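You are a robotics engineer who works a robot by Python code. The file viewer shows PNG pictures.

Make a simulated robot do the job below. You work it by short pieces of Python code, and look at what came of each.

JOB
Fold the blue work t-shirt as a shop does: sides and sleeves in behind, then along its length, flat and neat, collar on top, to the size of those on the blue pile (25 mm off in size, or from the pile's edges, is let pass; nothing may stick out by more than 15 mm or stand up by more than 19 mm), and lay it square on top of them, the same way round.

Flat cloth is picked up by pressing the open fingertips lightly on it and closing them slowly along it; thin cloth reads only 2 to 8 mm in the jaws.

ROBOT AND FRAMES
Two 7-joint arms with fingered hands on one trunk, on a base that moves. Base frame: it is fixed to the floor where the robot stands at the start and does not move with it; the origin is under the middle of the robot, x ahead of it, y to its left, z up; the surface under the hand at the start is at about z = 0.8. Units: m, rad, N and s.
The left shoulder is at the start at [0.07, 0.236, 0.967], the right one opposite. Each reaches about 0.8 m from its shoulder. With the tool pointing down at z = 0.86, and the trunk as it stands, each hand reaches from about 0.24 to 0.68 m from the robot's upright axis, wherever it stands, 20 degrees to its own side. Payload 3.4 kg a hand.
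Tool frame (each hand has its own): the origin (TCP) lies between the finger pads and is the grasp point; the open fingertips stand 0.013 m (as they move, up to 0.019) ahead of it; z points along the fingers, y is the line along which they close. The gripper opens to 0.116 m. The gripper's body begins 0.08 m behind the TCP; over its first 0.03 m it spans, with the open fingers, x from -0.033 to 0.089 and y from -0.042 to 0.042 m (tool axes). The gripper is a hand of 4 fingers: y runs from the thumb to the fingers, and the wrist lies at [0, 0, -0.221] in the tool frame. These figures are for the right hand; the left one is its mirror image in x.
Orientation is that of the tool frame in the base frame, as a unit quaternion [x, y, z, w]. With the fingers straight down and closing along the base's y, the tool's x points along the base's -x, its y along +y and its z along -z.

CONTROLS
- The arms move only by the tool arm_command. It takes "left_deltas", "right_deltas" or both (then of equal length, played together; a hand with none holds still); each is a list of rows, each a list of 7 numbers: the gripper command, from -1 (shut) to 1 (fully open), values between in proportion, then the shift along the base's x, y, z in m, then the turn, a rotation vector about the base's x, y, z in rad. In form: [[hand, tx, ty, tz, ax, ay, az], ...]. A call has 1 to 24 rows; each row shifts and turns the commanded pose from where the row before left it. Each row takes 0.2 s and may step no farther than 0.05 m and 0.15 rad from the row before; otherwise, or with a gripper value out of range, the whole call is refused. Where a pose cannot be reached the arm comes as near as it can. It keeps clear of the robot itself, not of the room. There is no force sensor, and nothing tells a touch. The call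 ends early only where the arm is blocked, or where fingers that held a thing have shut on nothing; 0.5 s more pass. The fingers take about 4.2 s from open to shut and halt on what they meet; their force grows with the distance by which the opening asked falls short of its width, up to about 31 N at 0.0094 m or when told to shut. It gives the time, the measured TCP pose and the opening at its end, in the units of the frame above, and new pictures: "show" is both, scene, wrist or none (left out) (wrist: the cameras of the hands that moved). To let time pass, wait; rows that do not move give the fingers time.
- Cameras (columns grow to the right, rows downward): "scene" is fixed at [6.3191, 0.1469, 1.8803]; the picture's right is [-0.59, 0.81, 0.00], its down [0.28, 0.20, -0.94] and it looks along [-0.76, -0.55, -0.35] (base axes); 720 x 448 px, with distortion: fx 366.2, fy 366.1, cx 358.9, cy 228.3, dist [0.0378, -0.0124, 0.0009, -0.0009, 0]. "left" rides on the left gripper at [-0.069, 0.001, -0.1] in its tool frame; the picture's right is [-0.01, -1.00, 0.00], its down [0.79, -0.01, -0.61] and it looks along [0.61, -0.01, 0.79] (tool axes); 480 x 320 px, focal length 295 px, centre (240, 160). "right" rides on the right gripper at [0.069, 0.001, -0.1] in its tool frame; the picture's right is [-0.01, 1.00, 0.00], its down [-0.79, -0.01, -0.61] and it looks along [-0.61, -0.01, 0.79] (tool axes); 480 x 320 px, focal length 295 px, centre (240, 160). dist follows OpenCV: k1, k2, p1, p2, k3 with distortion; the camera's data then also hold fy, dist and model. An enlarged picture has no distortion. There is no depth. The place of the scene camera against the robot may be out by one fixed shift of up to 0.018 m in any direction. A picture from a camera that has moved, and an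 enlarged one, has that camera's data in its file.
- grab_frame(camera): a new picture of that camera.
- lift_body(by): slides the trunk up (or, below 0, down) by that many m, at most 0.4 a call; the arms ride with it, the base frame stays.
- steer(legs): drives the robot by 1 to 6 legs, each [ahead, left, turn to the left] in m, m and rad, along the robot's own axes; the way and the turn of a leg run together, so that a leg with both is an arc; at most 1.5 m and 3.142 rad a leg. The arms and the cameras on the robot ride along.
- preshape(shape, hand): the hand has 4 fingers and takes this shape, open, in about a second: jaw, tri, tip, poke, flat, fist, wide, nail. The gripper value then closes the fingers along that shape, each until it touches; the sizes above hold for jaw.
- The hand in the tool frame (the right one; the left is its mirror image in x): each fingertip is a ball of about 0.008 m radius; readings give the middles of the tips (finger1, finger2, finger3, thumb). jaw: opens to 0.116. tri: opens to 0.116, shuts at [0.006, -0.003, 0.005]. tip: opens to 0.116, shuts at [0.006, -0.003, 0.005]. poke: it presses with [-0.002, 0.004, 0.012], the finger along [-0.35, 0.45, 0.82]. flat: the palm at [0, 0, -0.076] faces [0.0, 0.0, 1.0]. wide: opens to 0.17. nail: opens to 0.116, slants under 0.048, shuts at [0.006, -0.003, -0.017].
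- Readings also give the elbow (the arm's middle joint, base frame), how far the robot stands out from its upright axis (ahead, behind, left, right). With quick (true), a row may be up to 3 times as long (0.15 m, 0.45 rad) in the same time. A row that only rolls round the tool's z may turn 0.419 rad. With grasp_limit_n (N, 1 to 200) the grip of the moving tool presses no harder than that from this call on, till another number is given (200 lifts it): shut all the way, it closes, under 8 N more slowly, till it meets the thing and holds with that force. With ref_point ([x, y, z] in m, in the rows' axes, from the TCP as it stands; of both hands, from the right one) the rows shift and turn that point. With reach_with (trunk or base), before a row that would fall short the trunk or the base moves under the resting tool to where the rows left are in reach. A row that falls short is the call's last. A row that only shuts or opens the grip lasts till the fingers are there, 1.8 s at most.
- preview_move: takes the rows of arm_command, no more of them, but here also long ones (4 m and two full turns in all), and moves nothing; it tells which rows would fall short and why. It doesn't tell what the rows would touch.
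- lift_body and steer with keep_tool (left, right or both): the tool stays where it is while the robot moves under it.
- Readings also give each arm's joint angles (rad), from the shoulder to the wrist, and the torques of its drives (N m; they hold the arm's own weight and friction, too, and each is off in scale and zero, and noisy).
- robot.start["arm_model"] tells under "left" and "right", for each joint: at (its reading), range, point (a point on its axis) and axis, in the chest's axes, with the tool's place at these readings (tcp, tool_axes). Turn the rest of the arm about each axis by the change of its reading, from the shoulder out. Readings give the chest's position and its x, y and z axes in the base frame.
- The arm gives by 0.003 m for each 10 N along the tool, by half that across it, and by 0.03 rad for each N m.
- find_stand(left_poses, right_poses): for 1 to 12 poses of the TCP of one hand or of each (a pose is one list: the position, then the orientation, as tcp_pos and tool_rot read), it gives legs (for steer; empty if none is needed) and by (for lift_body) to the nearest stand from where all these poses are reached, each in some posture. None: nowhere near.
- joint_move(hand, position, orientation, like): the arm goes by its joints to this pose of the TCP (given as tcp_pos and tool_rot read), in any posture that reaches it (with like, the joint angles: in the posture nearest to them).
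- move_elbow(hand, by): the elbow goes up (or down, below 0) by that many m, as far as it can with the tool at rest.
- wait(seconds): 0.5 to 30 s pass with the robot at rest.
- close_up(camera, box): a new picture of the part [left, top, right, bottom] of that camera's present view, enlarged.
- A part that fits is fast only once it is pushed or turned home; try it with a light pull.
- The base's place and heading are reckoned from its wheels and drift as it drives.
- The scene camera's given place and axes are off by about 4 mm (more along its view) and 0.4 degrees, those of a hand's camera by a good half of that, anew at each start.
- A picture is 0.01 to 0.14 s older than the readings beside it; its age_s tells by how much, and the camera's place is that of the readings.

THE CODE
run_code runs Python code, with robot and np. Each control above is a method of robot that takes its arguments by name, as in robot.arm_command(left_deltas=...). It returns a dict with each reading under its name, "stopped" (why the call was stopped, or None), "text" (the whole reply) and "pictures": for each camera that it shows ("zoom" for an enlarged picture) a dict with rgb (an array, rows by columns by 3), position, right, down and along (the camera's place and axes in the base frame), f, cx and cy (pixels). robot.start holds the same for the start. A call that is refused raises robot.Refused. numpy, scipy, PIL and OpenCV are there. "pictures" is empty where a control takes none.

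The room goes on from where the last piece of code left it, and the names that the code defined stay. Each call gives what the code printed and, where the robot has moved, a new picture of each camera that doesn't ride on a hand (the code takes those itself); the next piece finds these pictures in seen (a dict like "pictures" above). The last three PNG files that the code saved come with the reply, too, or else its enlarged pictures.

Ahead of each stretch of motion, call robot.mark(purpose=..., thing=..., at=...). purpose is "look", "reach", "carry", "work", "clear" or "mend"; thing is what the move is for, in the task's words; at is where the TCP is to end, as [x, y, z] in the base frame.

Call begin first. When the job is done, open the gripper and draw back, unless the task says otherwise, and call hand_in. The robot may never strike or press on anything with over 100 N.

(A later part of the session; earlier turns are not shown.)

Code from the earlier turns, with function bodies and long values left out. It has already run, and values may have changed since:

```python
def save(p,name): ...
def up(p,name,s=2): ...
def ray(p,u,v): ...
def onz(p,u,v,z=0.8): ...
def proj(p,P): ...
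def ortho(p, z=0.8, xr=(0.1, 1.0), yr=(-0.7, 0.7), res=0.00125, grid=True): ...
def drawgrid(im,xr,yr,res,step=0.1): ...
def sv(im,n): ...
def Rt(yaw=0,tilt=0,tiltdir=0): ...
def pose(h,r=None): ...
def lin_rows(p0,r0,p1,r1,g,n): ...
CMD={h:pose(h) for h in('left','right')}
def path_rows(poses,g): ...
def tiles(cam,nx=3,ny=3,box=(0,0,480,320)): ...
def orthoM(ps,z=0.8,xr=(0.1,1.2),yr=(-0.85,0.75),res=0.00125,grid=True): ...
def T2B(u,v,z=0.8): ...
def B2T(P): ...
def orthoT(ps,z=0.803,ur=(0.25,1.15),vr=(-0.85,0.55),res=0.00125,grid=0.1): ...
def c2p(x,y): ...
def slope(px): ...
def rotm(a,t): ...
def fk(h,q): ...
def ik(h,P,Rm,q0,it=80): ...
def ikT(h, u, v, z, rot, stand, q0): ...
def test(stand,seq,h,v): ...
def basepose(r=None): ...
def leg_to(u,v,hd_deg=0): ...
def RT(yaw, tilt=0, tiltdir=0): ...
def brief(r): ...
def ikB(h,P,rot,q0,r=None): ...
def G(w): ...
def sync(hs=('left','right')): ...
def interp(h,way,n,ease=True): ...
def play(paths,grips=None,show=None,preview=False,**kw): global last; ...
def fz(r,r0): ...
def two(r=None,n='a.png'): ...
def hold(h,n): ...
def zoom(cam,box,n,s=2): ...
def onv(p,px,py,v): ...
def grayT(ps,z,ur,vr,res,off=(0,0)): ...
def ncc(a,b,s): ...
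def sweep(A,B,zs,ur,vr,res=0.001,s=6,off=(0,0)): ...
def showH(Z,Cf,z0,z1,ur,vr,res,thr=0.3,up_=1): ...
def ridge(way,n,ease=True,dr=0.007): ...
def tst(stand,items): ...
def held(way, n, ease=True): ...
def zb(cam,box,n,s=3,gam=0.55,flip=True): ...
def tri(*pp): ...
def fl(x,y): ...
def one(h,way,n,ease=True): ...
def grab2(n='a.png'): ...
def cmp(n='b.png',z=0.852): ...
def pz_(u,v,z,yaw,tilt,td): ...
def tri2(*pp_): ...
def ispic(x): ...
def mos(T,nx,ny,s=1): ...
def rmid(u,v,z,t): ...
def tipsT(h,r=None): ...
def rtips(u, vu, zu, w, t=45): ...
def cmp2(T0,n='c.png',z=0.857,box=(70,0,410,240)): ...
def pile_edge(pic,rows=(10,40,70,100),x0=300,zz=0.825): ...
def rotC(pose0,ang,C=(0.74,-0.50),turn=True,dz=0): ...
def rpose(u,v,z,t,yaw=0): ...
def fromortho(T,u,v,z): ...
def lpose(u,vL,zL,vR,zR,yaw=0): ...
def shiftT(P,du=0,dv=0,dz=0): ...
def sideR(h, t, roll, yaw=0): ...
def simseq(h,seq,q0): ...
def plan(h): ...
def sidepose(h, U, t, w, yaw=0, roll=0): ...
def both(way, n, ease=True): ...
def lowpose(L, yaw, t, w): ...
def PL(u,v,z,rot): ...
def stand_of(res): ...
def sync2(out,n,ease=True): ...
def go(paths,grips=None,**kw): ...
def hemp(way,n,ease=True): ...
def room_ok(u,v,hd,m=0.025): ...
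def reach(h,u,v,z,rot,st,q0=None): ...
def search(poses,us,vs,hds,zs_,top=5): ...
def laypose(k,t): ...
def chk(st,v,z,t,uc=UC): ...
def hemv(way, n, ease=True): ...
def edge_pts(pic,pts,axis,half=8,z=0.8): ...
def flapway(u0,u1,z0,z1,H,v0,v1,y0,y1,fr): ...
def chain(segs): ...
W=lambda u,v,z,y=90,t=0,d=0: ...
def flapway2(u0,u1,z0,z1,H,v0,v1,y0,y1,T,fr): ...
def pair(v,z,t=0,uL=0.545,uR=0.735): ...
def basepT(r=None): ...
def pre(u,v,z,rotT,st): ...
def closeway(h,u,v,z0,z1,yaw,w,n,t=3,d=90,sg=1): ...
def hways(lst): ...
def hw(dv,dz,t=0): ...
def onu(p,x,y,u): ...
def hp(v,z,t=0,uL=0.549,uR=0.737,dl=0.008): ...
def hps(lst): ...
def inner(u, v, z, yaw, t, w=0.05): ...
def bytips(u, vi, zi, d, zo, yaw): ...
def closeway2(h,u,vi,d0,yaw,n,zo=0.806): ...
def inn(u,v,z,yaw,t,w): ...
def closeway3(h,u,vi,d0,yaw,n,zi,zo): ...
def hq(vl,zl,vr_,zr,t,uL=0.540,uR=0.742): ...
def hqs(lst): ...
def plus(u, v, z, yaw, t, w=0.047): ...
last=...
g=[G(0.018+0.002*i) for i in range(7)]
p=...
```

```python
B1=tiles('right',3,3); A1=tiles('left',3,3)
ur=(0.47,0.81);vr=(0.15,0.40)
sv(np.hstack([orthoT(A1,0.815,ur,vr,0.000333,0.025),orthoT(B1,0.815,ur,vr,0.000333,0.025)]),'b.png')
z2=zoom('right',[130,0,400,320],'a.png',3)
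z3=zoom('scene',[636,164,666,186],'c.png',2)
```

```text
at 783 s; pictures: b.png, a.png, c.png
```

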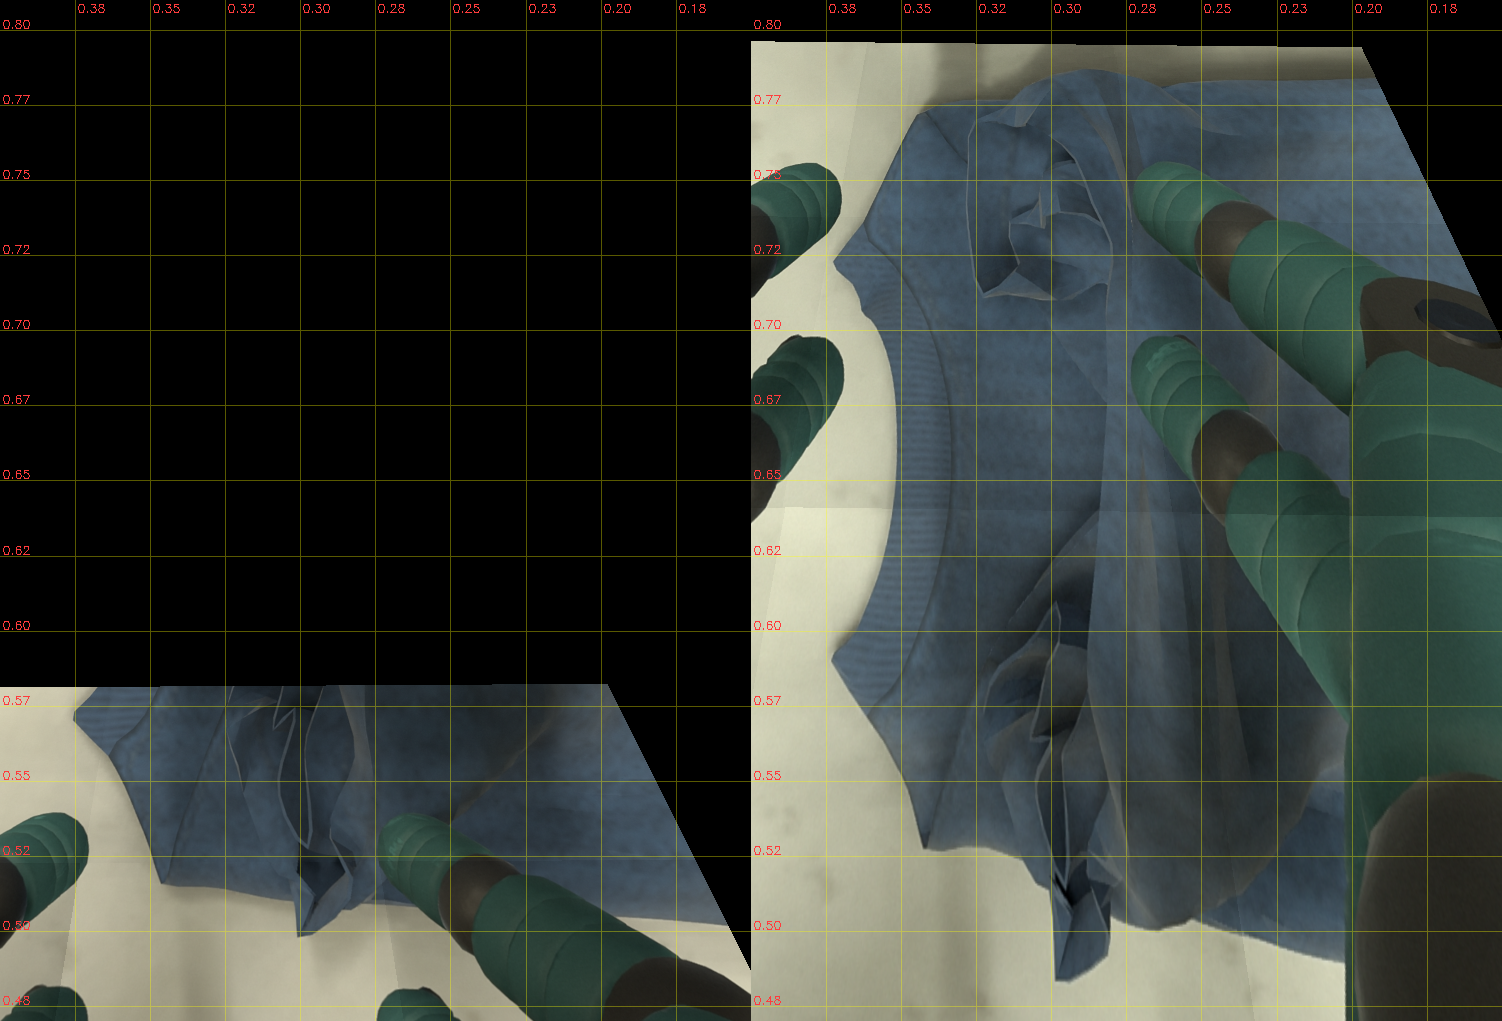

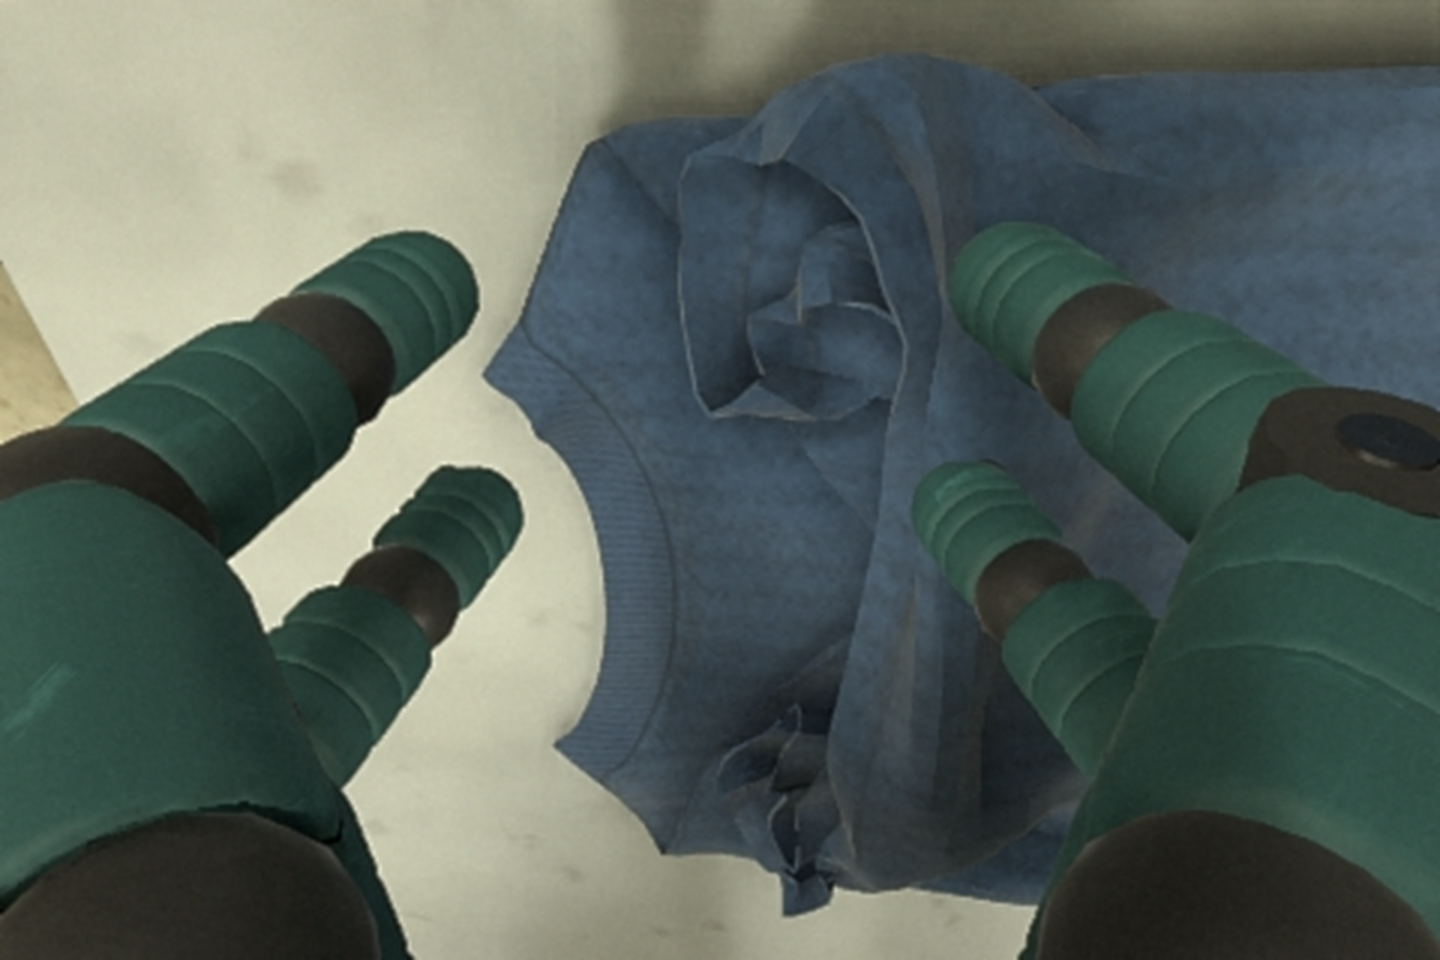

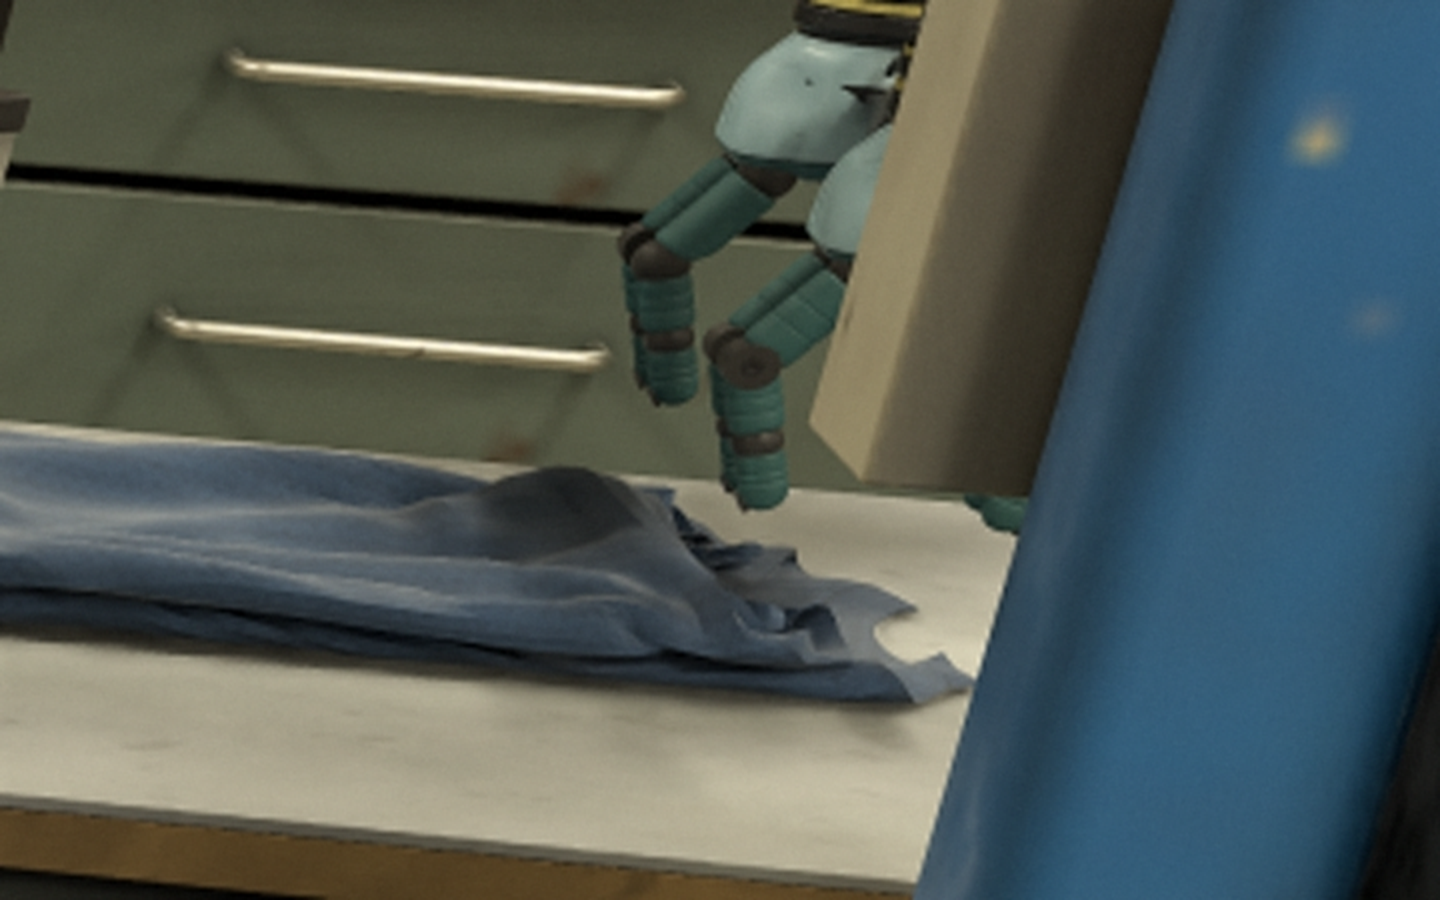

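```python
p=chain([({'left':[inn(0.552,0.215,0.86,0,10,0.06),inn(0.552,0.21,0.831,0,12,0.06)],'right':[inn(0.742,0.24,0.86,180,10,0.06),inn(0.742,0.24,0.831,180,12,0.06)]},6,True),
         ({'left':[inn(0.550,0.27,0.828,0,12,0.06),inn(0.548,0.325,0.825,0,12,0.06)],'right':[inn(0.742,0.28,0.827,180,12,0.06),inn(0.742,0.328,0.825,180,12,0.06)]},9,False),
         ({'left':[inn(0.546,0.325,0.855,0,8,0.06),inn(0.542,0.28,0.87,0,2,0.06)],'right':[inn(0.744,0.328,0.855,180,8,0.06),inn(0.748,0.28,0.87,180,2,0.06)]},5,True)])
go(p)
pp=grab2('a.png')
B1=tiles('right',3,3); A1=tiles('left',3,3)
sv(np.hstack([orthoT(A1,0.815,ur,vr,0.000333,0.025),orthoT(B1,0.815,ur,vr,0.000333,0.025)]),'b.png')
zs_=zoom('scene',[606,150,676,194],'c.png',2)
```

```text
every row is in reach
t 787.7 stopped None base [0.2354, 0.0956, 0.863] chest [0.2427, 0.0997, 1.163]
left T [0.5419 0.3187 0.8763] w 0.0598 zaxis [ 0.002  0.034 -0.999] xaxis [-1.     0.001 -0.002] q [1.592, 0.302, -1.787, 1.836, -1.635, 1.386, -0.754] tq [10.35, 0.25, 6.46, -0.3, 0.09, -0.01, -0.01]
right T [0.7475 0.3185 0.8758] w 0.0598 zaxis [-0.002  0.034 -0.999] xaxis [ 1.     0.003 -0.002] q [1.477, 0.545, -1.635, 1.41, -1.635, 1.41, 0.021] tq [15.83, -1.01, 7.28, 2.01, 0.1, 0.12, -0.15]
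at 788 s; pictures: scene, a.png, b.png, c.png
```

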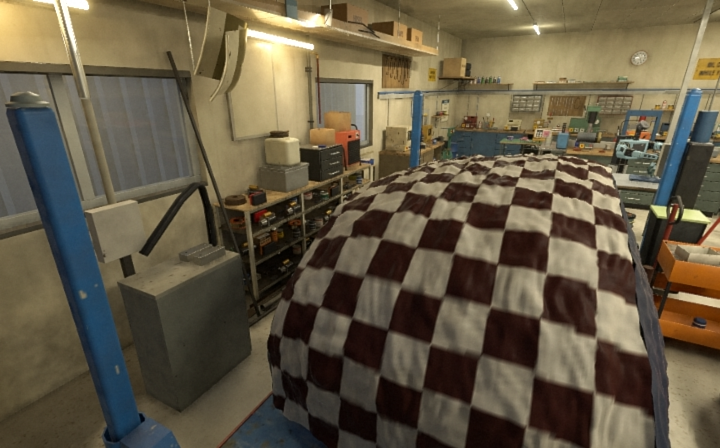

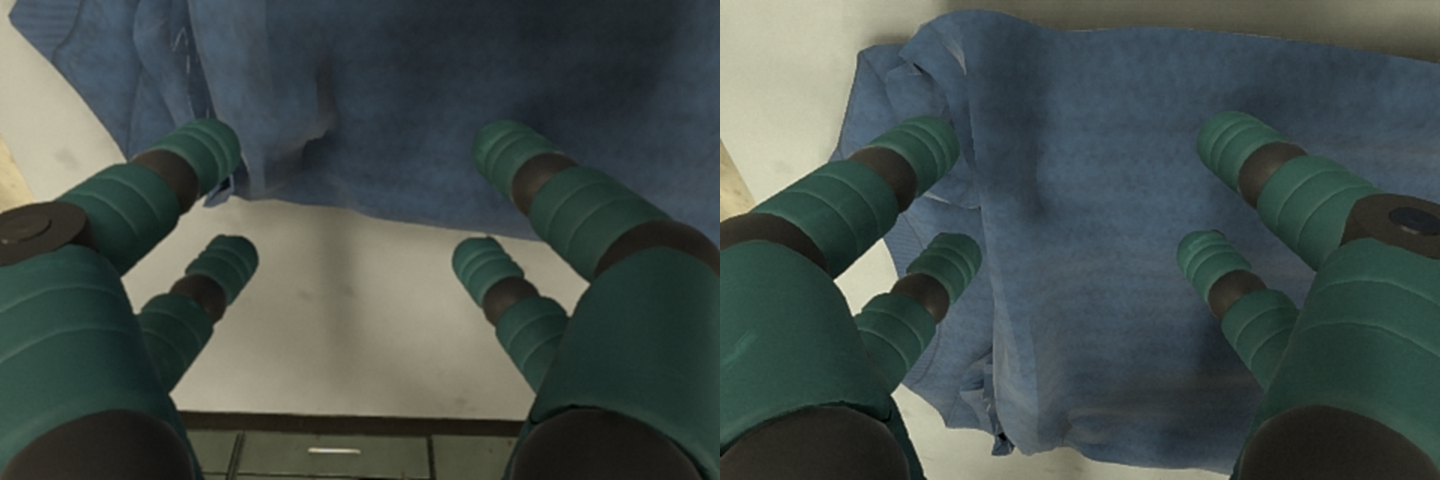

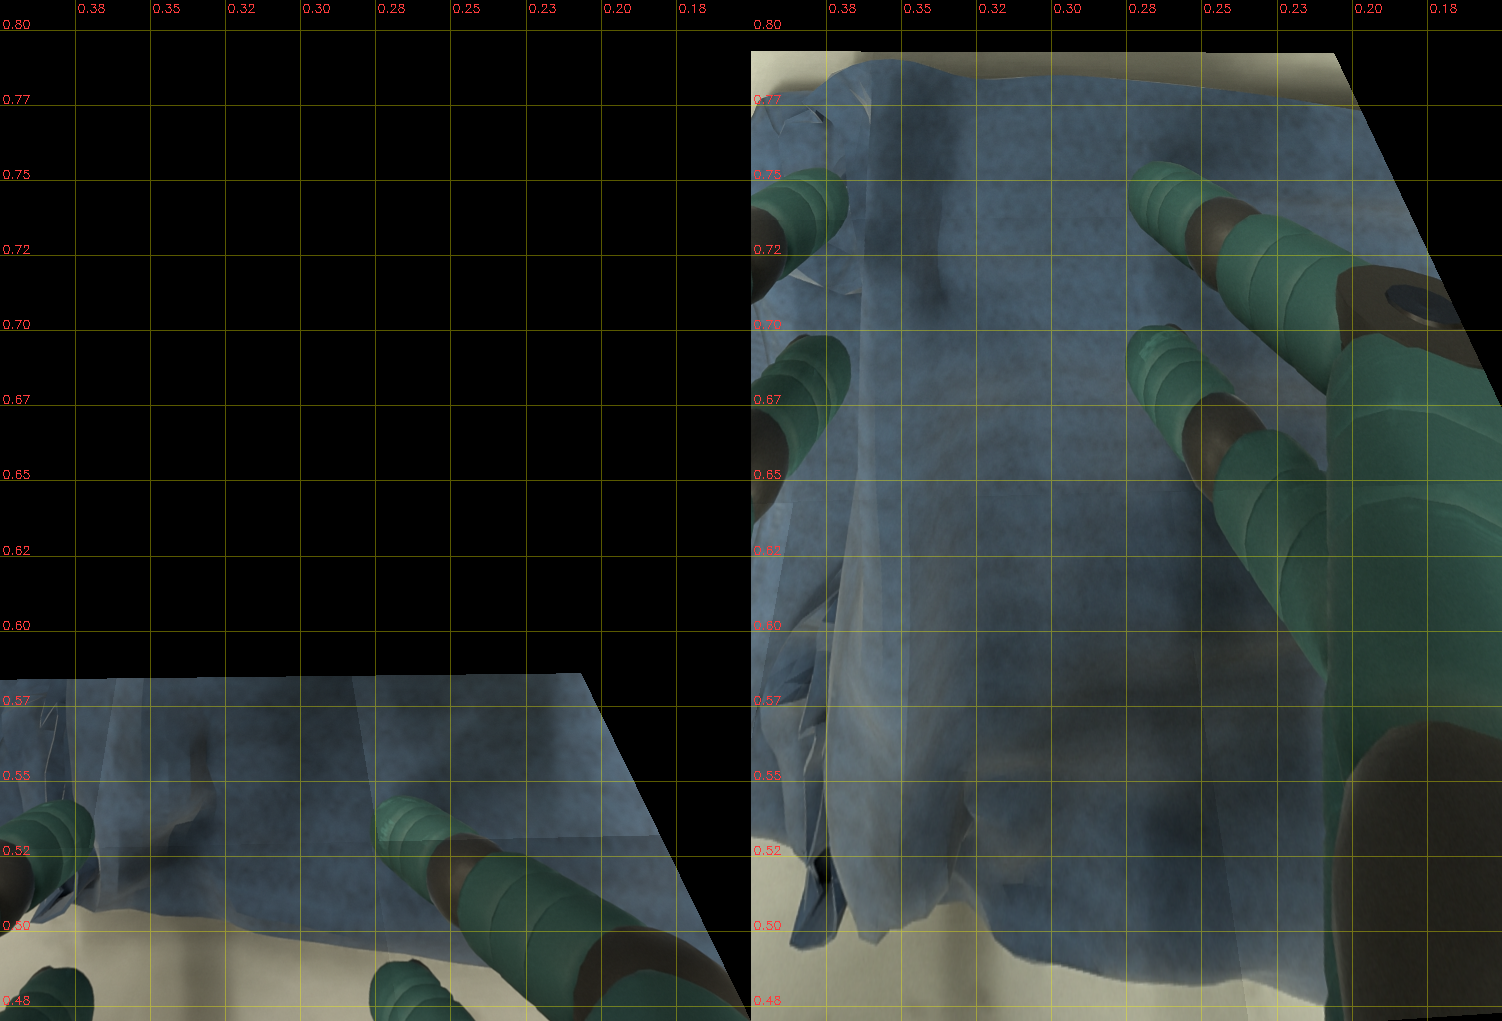

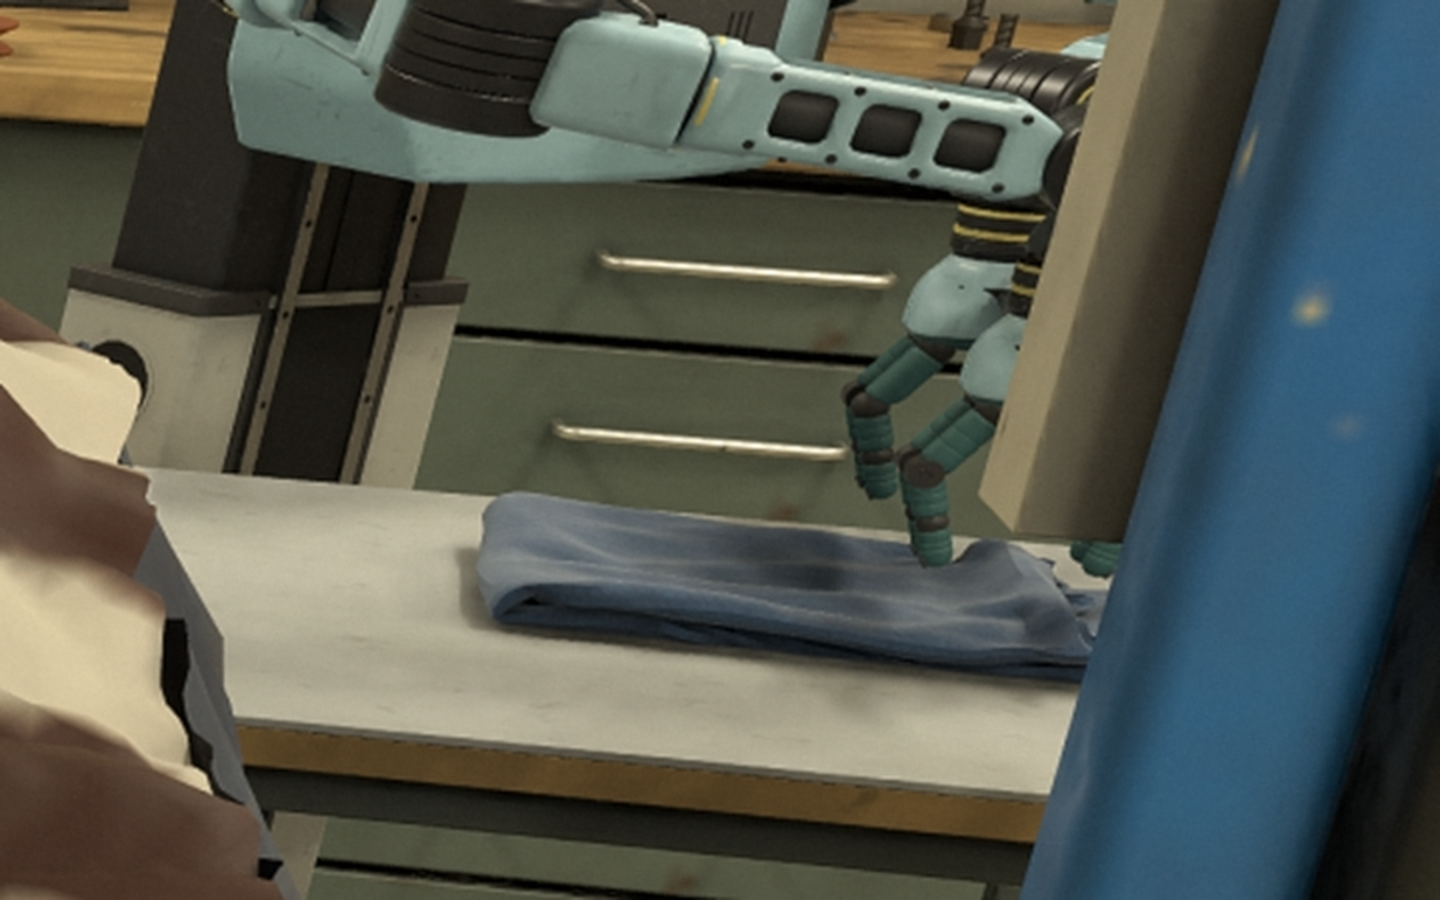

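```python
robot.mark(purpose='reach',thing='blue work t-shirt (both shoulders)',at=list(T2B(0.752,0.372,0.817)))
p=sync2({'left':[W(0.545,0.388,0.875,0,3,90)],'right':[W(0.75,0.375,0.875,180,3,90)]},4)
go(p,{'left':G(0.07),'right':G(0.07)})
pp=grab2('a.png')
B1=tiles('right',3,3); A1=tiles('left',3,3)
ur=(0.46,0.81);vr=(0.24,0.49)
sv(np.hstack([orthoT(A1,0.81,ur,vr,0.000333,0.025),orthoT(B1,0.81,ur,vr,0.000333,0.025)]),'b.png')
print(play({'right':sync2({'right':[bytips(0.752,0.33,0.8155,0.088,0.809,180)]},4)['right']},preview=True))
```

```text
every row is in reach
t 789.1 stopped None base [0.2354, 0.0956, 0.863] chest [0.2425, 0.1, 1.163]
left T [0.5445 0.3895 0.875 ] w 0.0695 zaxis [-0.001  0.048 -0.999] xaxis [-1.     0.001  0.001] q [1.599, 0.433, -1.799, 1.775, -1.634, 1.381, -0.942] tq [12.22, 0.28, 6.93, -1.2, 0.11, 0.06, -0.07]
right T [0.749  0.3757 0.8744] w 0.0695 zaxis [-0.001  0.046 -0.999] xaxis [ 1.     0.001 -0.001] q [1.468, 0.318, -1.618, 1.1, -1.621, 1.408, -0.063] tq [16.89, -0.36, 6.19, 2.56, -0.1, -0.1, -0.06]
every row is in reach
True
at 789 s; pictures: scene, a.png, b.png
```

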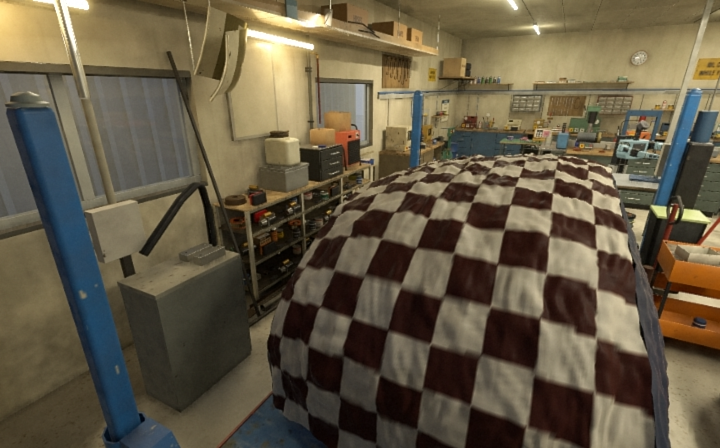

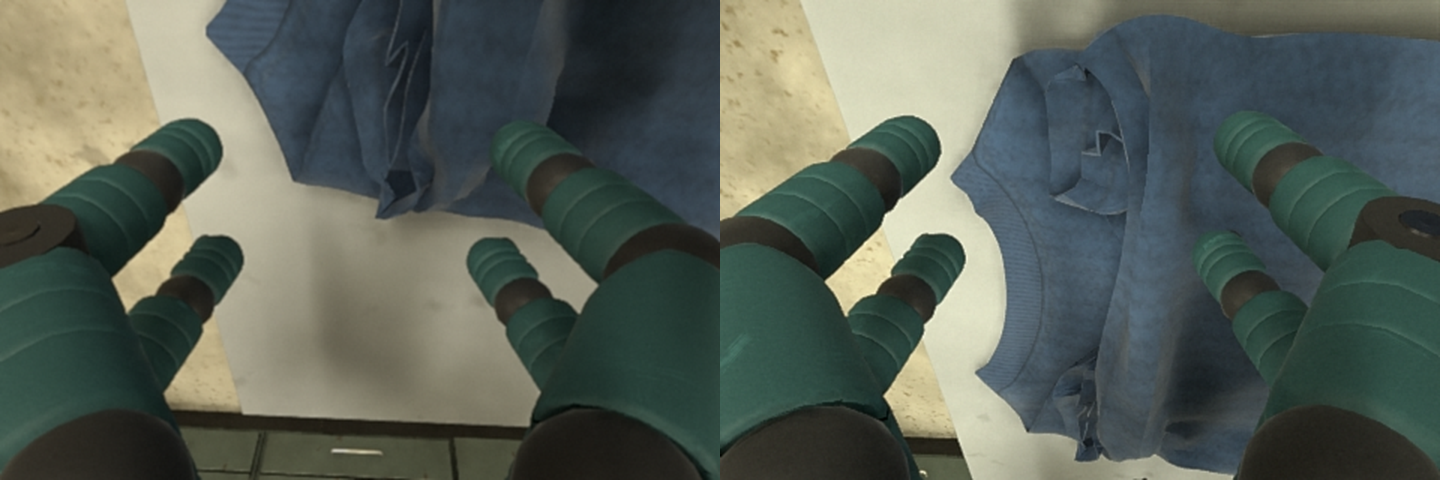

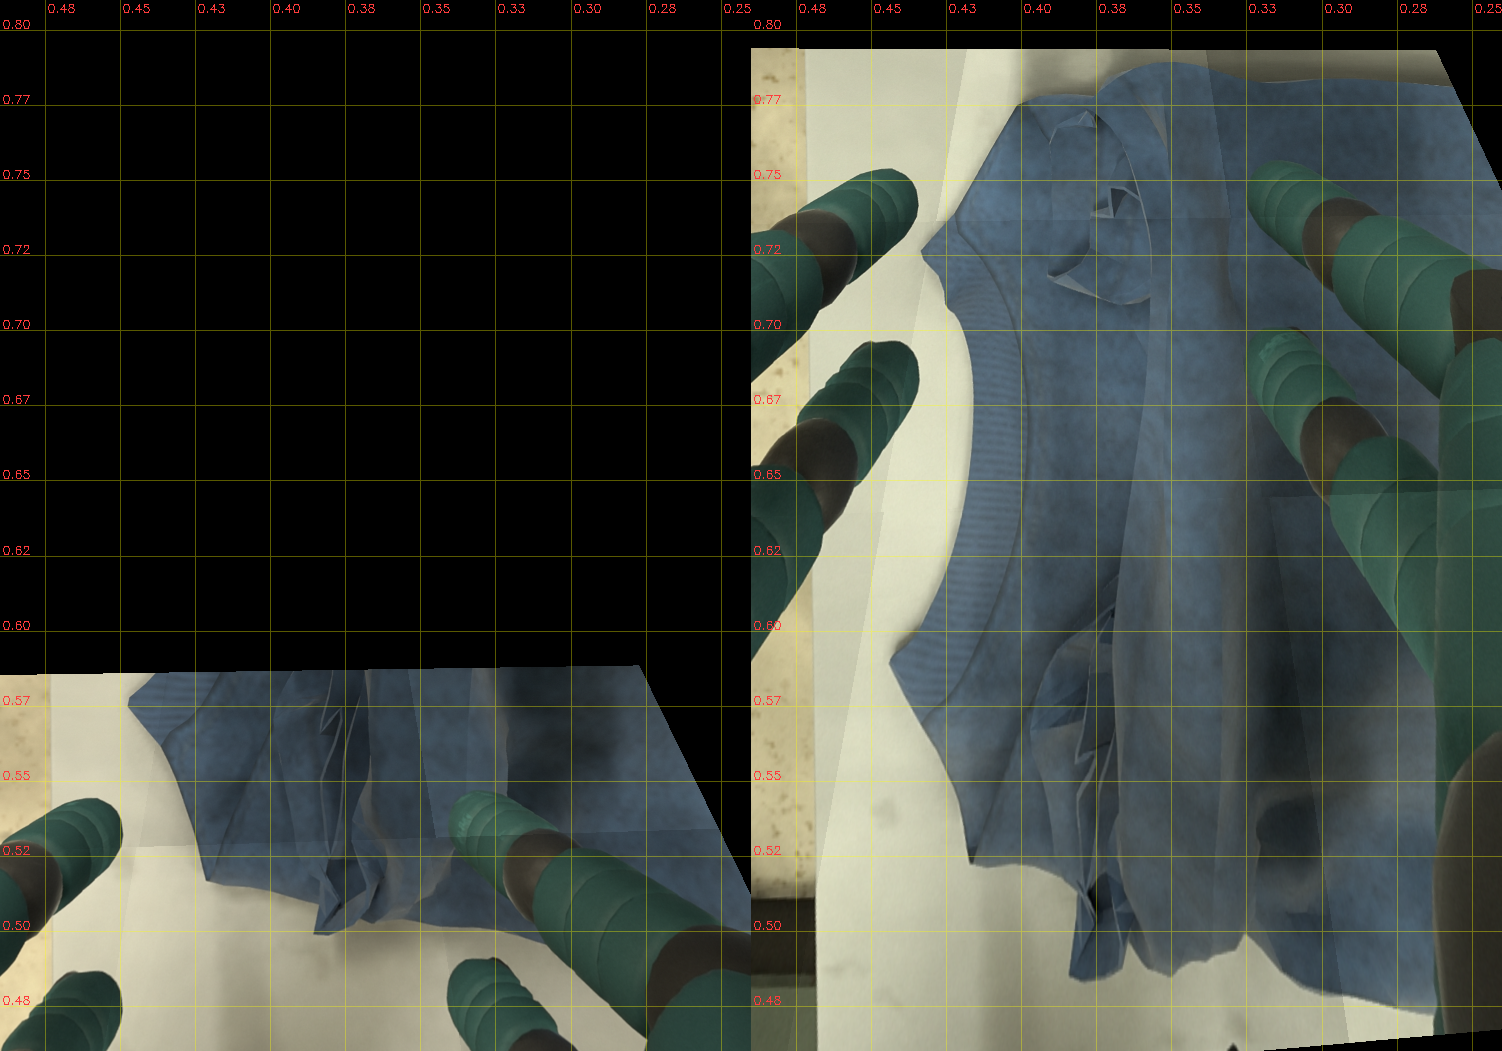

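```python
PSI=-4.5
def byt(u,v,zi,d,zo,yaw,psi=PSI):
    # inner tips' centre at (u,v,zi); outer tips d further along the packet's axis at height zo
    a=np.arcsin(np.clip((zo-zi)/d,-0.18,0.18)); s=d/2*np.cos(a)-0.005*np.sin(a)
    e=np.array([-np.sin(np.radians(psi)),np.cos(np.radians(psi))])
    return W(u+e[0]*s,v+e[1]*s,zi+d/2*np.sin(a)+0.005*np.cos(a),yaw+psi,np.degrees(a),90+psi)
LI=(0.539,0.347); RI=(0.744,0.332)
p1=sync2({'left':[byt(*LI,0.85,0.092,0.845,0)],'right':[byt(*RI,0.85,0.092,0.845,180)]},3)
if go(p1,{'left':G(0.076),'right':G(0.076)}):
    r0=last
    p=sync2({'left':[byt(*LI,0.8150,0.092,0.8070,0)],'right':[byt(*RI,0.8150,0.092,0.8070,180)]},5)
    go(p)
    print(fz(last,r0)); print(tipsT('left'));print(tipsT('right'))
pp=grab2('a.png')
```

```text
every row is in reach
t 790.6 stopped None base [0.2354, 0.0956, 0.863] chest [0.2423, 0.1004, 1.163]
left T [0.5422 0.3946 0.8523] w 0.077 zaxis [-0.005 -0.06  -0.998] xaxis [-0.997  0.078 -0.   ] q [1.531, 0.48, -1.791, 1.724, -1.592, 1.312, -1.124] tq [11.84, -0.37, 6.5, -0.03, 0.12, -0.02, 0.05]
right T [0.7468 0.3797 0.8515] w 0.0756 zaxis [-0.002 -0.058 -0.998] xaxis [ 0.997 -0.079  0.002] q [1.438, 0.175, -1.649, 0.88, -1.614, 1.463, -0.054] tq [17.35, -1.33, 5.53, 1.86, 0.07, 0.2, -0.13]
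every row is in reach
t 792.0 stopped None base [0.2354, 0.0956, 0.863] chest [0.2417, 0.1, 1.1632]
left T [0.5421 0.3945 0.8176] w 0.077 zaxis [-0.006 -0.088 -0.996] xaxis [-0.997  0.077 -0.001] q [1.459, 0.468, -1.817, 1.667, -1.621, 1.25, -1.162] tq [9.4, 0.51, 4.75, -0.13, 0.03, 0.14, -0.07]
right T [0.7467 0.3794 0.8173] w 0.076 zaxis [-0.01  -0.087 -0.996] xaxis [ 0.997 -0.08  -0.003] q [1.375, 0.087, -1.669, 0.717, -1.623, 1.436, -0.122] tq [14.14, -1.53, 3.65, 2.04, 0.09, 0.05, -0.13]
{'left': 6.2, 'right': 6.7}
[[0.5638 0.4383 0.8085]
 [0.5269 0.4406 0.809 ]
 [0.5202 0.3508 0.8165]
 [0.5575 0.3463 0.8159]]
[[0.7621 0.331  0.8165]
 [0.7242 0.3343 0.8161]
 [0.7314 0.4268 0.8081]
 [0.7682 0.4226 0.8086]]
at 792 s; pictures: scene, a.png
```

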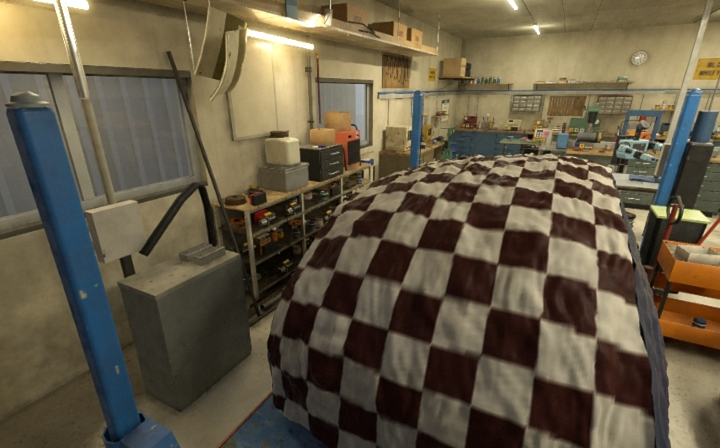

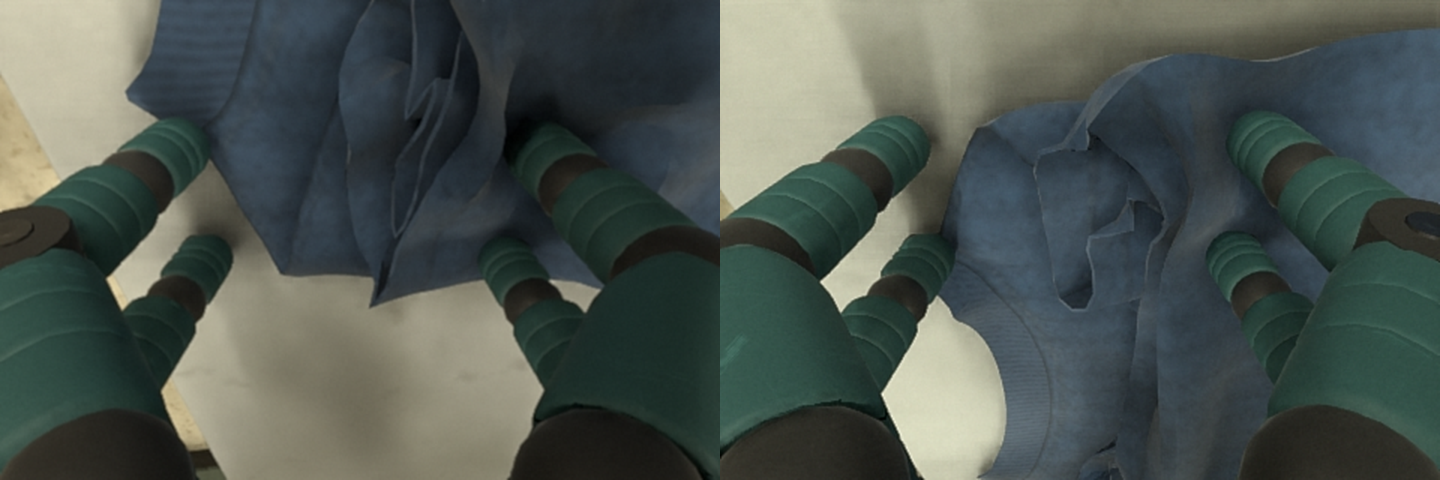

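```python
n=17
def closeway4(h,I,d0,yaw,n,zo=0.806):
    out=[CMD[h]]
    for i in range(1,n+1):
        d=max(0.023,d0-0.0055*max(0,i-1.5))
        out.append(byt(*I,min(0.8148,zo+0.18*d),d,zo,yaw))
    g=[G(max(0,d0-0.016-0.0055*i)) for i in range(1,n+1)]
    return out,g
pl,gl=closeway4('left',LI,0.092,0,n); pr,gr=closeway4('right',RI,0.092,180,n)
go({'left':pl,'right':pr},{'left':gl,'right':gr})
print(fz(last,r0)); print(tipsT('left'));print(tipsT('right'))
pp=grab2('b.png')
robot.mark(purpose='carry',thing='folded blue work t-shirt (onto the blue pile)',at=list(T2B(0.46,-0.52,0.86)))
L1=CMD['left'];R1=CMD['right']
p=sync2({'left':[shiftT(L1,-0.001,-0.015,0.03),shiftT(L1,-0.003,-0.045,0.075)],'right':[shiftT(R1,-0.001,-0.015,0.03),shiftT(R1,-0.003,-0.045,0.075)]},6)
go(p)
pp=grab2('a.png')
zs_=zoom('scene',[606,150,676,194],'c.png',2)
```

```text
every row is in reach
t 797.1 stopped None base [0.2354, 0.0957, 0.863] chest [0.2403, 0.0996, 1.1631]
left T [0.5401 0.362  0.8163] w 0.0202 zaxis [-0.008 -0.182 -0.983] xaxis [-0.997  0.077 -0.006] q [1.421, 0.454, -1.787, 1.677, -1.573, 1.225, -1.161] tq [7.79, -0.62, 3.59, 0.78, 0.41, 0.01, 0.0]
right T [0.7437 0.3474 0.8173] w 0.0176 zaxis [-0.016 -0.181 -0.983] xaxis [ 0.997 -0.081 -0.001] q [1.382, 0.155, -1.693, 0.827, -1.621, 1.513, -0.079] tq [10.08, 0.48, 1.79, 1.6, -0.32, 0.4, -0.1]
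{'left': 10.0, 'right': 15.6}
[[0.5595 0.3674 0.8153]
 [0.5221 0.3705 0.8139]
 [0.5208 0.3551 0.8166]
 [0.5577 0.3481 0.8171]]
[[0.762  0.3384 0.817 ]
 [0.7241 0.3359 0.8179]
 [0.7255 0.3607 0.8122]
 [0.7634 0.355  0.8146]]
every row is in reach
t 798.9 stopped None base [0.2354, 0.0956, 0.863] chest [0.2425, 0.0999, 1.1635]
left T [0.5368 0.3161 0.8877] w 0.0194 zaxis [-0.015 -0.179 -0.984] xaxis [-0.997  0.077  0.002] q [1.545, 0.417, -1.716, 1.824, -1.484, 1.325, -0.988] tq [11.24, -0.55, 7.16, -0.83, 0.28, -0.06, -0.08]
right T [0.7416 0.2997 0.8877] w 0.0173 zaxis [-0.012 -0.181 -0.983] xaxis [ 0.997 -0.081  0.003] q [1.508, 0.435, -1.655, 1.281, -1.583, 1.627, 0.082] tq [16.45, -0.02, 6.88, 2.33, 0.11, 0.39, -0.07]
at 799 s; pictures: scene, b.png, a.png, c.png
```

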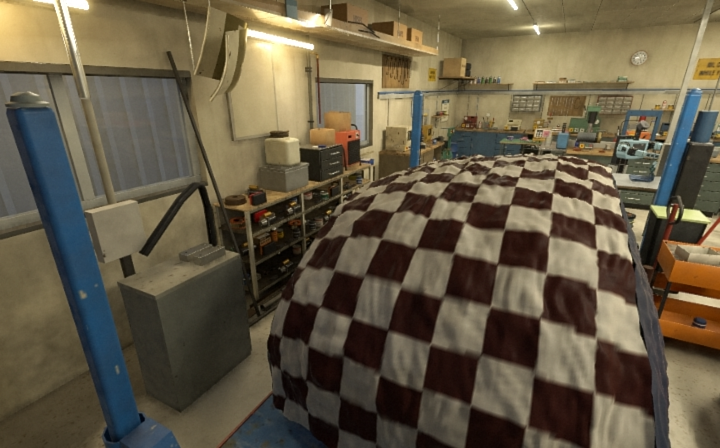

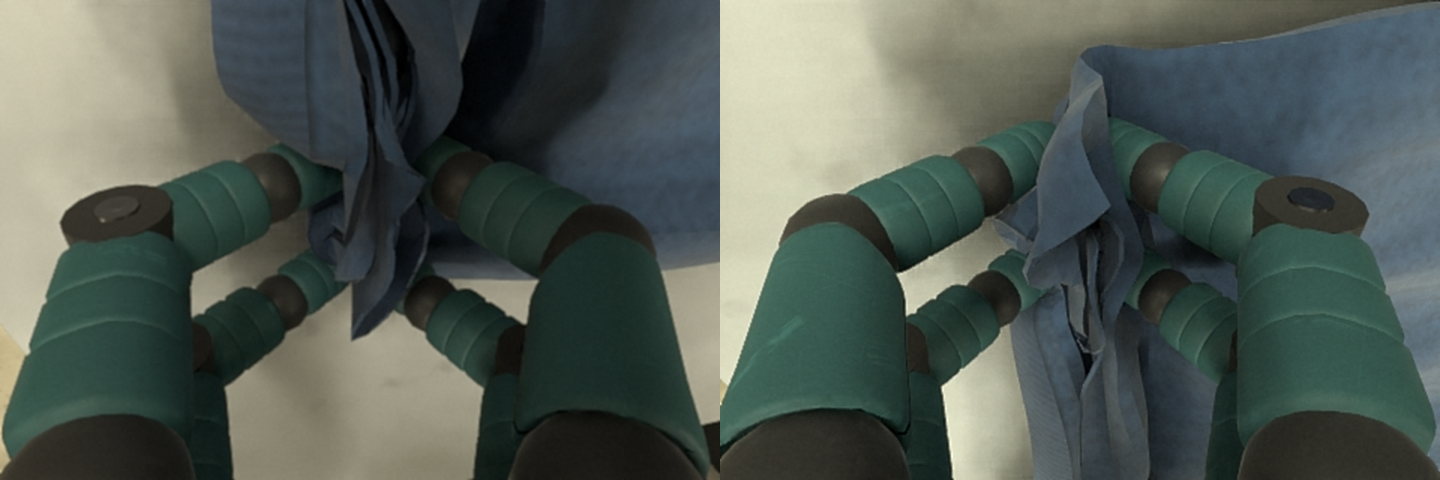

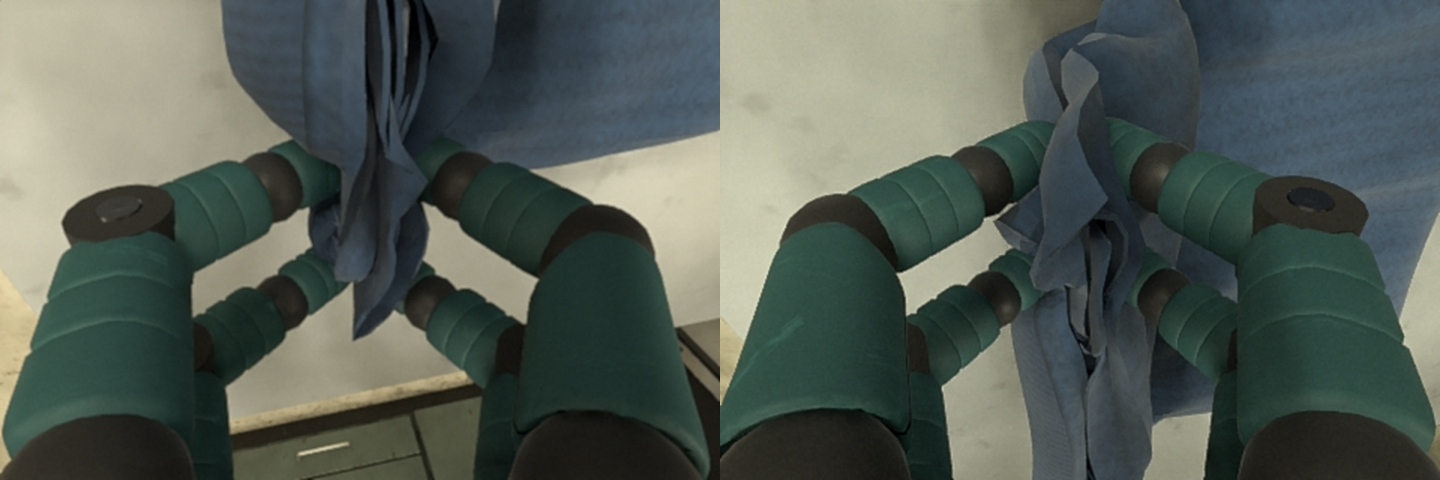

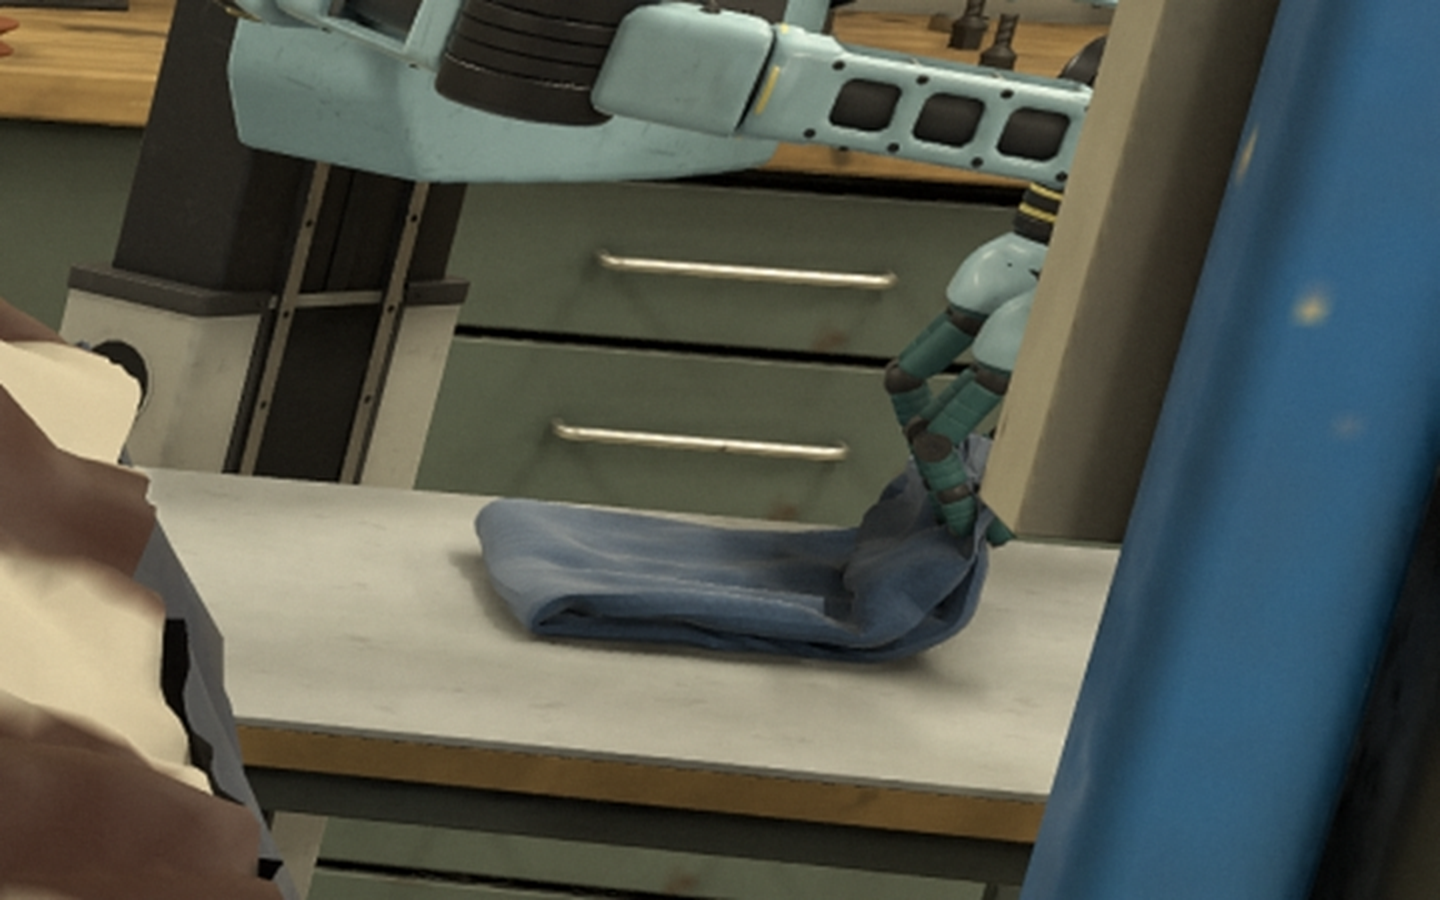

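```python
PHI=3.8; F0=np.array([0.7555,-0.4935]); HS=0.1027
def layT(s,z,t,l=0.0,phi=None,F=None,hs=None):
    phi=PHI if phi is None else phi; F=F0 if F is None else F; hs=HS if hs is None else hs
    e=np.array([np.cos(np.radians(phi)),np.sin(np.radians(phi))]); nrm=np.array([-e[1],e[0]]); c=F+s*e+l*nrm
    return [('left',*(c+hs*nrm),z,Rt(phi-90,t,phi)),('right',*(c-hs*nrm),z,Rt(phi+90,t,phi))]
ps=layT(0.0,1.15,30)+layT(-0.15,1.0,35)+layT(-0.28,0.865,38)+layT(-0.37,0.865,15)
o=search(ps,(0.0,0.03,0.06,0.09,0.12),(-0.52,-0.48,-0.45),(-4,4),(1.16,1.23,1.3),8)
```

```text
0 stands
at 799 s; pictures: none, as the robot has not moved
```

```python
def tab(st,poses):
    out=[]
    for ps in poses:
        s=[]
        for h,u,v,z,rot in ps:
            r=reach(h,u,v,z,rot,st); s.append('--' if r is None else '%.2f/%.2f'%(r[1],r[2]))
        out.append(' '.join(s))
    print(st,room_ok(*st[:3]),' | '.join(out))
P_=[layT(0.0,1.15,20),layT(0.0,1.15,40),layT(-0.15,1.0,30),layT(-0.28,0.865,25),layT(-0.28,0.865,40),layT(-0.37,0.865,0),layT(-0.37,0.865,15)]
for st in [(0.0,-0.5,4,1.16),(0.03,-0.5,4,1.16),(0.03,-0.5,4,1.23),(0.07,-0.46,0,1.16),(0.07,-0.46,0,1.23),(0.11,-0.46,0,1.23),(0.11,-0.46,0,1.3),(0.15,-0.46,0,1.23),(-0.05,-0.52,4,1.16)]:
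    tab(st,P_)
```

```text
(0.0, -0.5, 4, 1.16) True -- -- | -- -- | 0.76/0.46 0.76/0.44 | 0.57/0.37 0.42/0.34 | 0.38/0.34 0.22/0.31 | 0.56/0.37 0.41/0.34 | 0.36/0.33 0.20/0.29
(0.03, -0.5, 4, 1.16) True -- -- | -- 0.70/0.55 | 0.74/0.44 0.73/0.41 | 0.45/0.35 0.31/0.31 | 0.33/0.32 0.17/0.28 | 0.44/0.35 0.30/0.31 | 0.26/0.30 0.10/0.26
(0.03, -0.5, 4, 1.23) True -- -- | 0.51/0.55 0.77/0.53 | 0.73/0.44 0.73/0.41 | 0.52/0.37 0.42/0.34 | 0.19/0.35 -- | 0.54/0.37 0.39/0.33 | 0.37/0.33 0.21/0.29
(0.07, -0.46, 0, 1.16) False -- -- | 0.62/0.53 0.78/0.52 | 0.67/0.40 0.58/0.38 | 0.34/0.32 0.18/0.28 | 0.25/0.30 0.06/0.25 | 0.33/0.32 0.16/0.28 | 0.18/0.28 --
(0.07, -0.46, 0, 1.23) False -- -- | 0.67/0.51 0.88/0.50 | 0.68/0.40 0.58/0.38 | 0.45/0.35 0.30/0.31 | 0.28/0.34 -- | 0.42/0.34 0.27/0.30 | 0.29/0.31 0.10/0.26
(0.11, -0.46, 0, 1.23) False 0.54/0.54 0.58/0.53 | 0.75/0.47 0.83/0.46 | 0.52/0.36 0.41/0.34 | 0.34/0.32 0.17/0.28 | -- -- | 0.31/0.31 0.14/0.27 | -- --
(0.11, -0.46, 0, 1.3) False 0.62/0.53 0.68/0.52 | 0.74/0.47 0.84/0.45 | 0.59/0.38 0.48/0.35 | 0.31/0.36 0.08/0.33 | 0.13/0.36 -- | 0.47/0.35 0.31/0.31 | 0.37/0.33 0.13/0.28
(0.15, -0.46, 0, 1.23) False 0.54/0.50 0.58/0.50 | 0.70/0.44 0.78/0.42 | 0.38/0.33 0.25/0.30 | 0.25/0.30 0.06/0.25 | -- -- | 0.21/0.29 -- | -- --
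(-0.05, -0.52, 4, 1.16) True -- -- | -- -- | 0.71/0.51 0.81/0.49 | 0.71/0.41 0.65/0.39 | 0.40/0.38 0.31/0.36 | 0.64/0.41 0.64/0.39 | 0.51/0.36 0.41/0.34
at 799 s; pictures: none, as the robot has not moved
```

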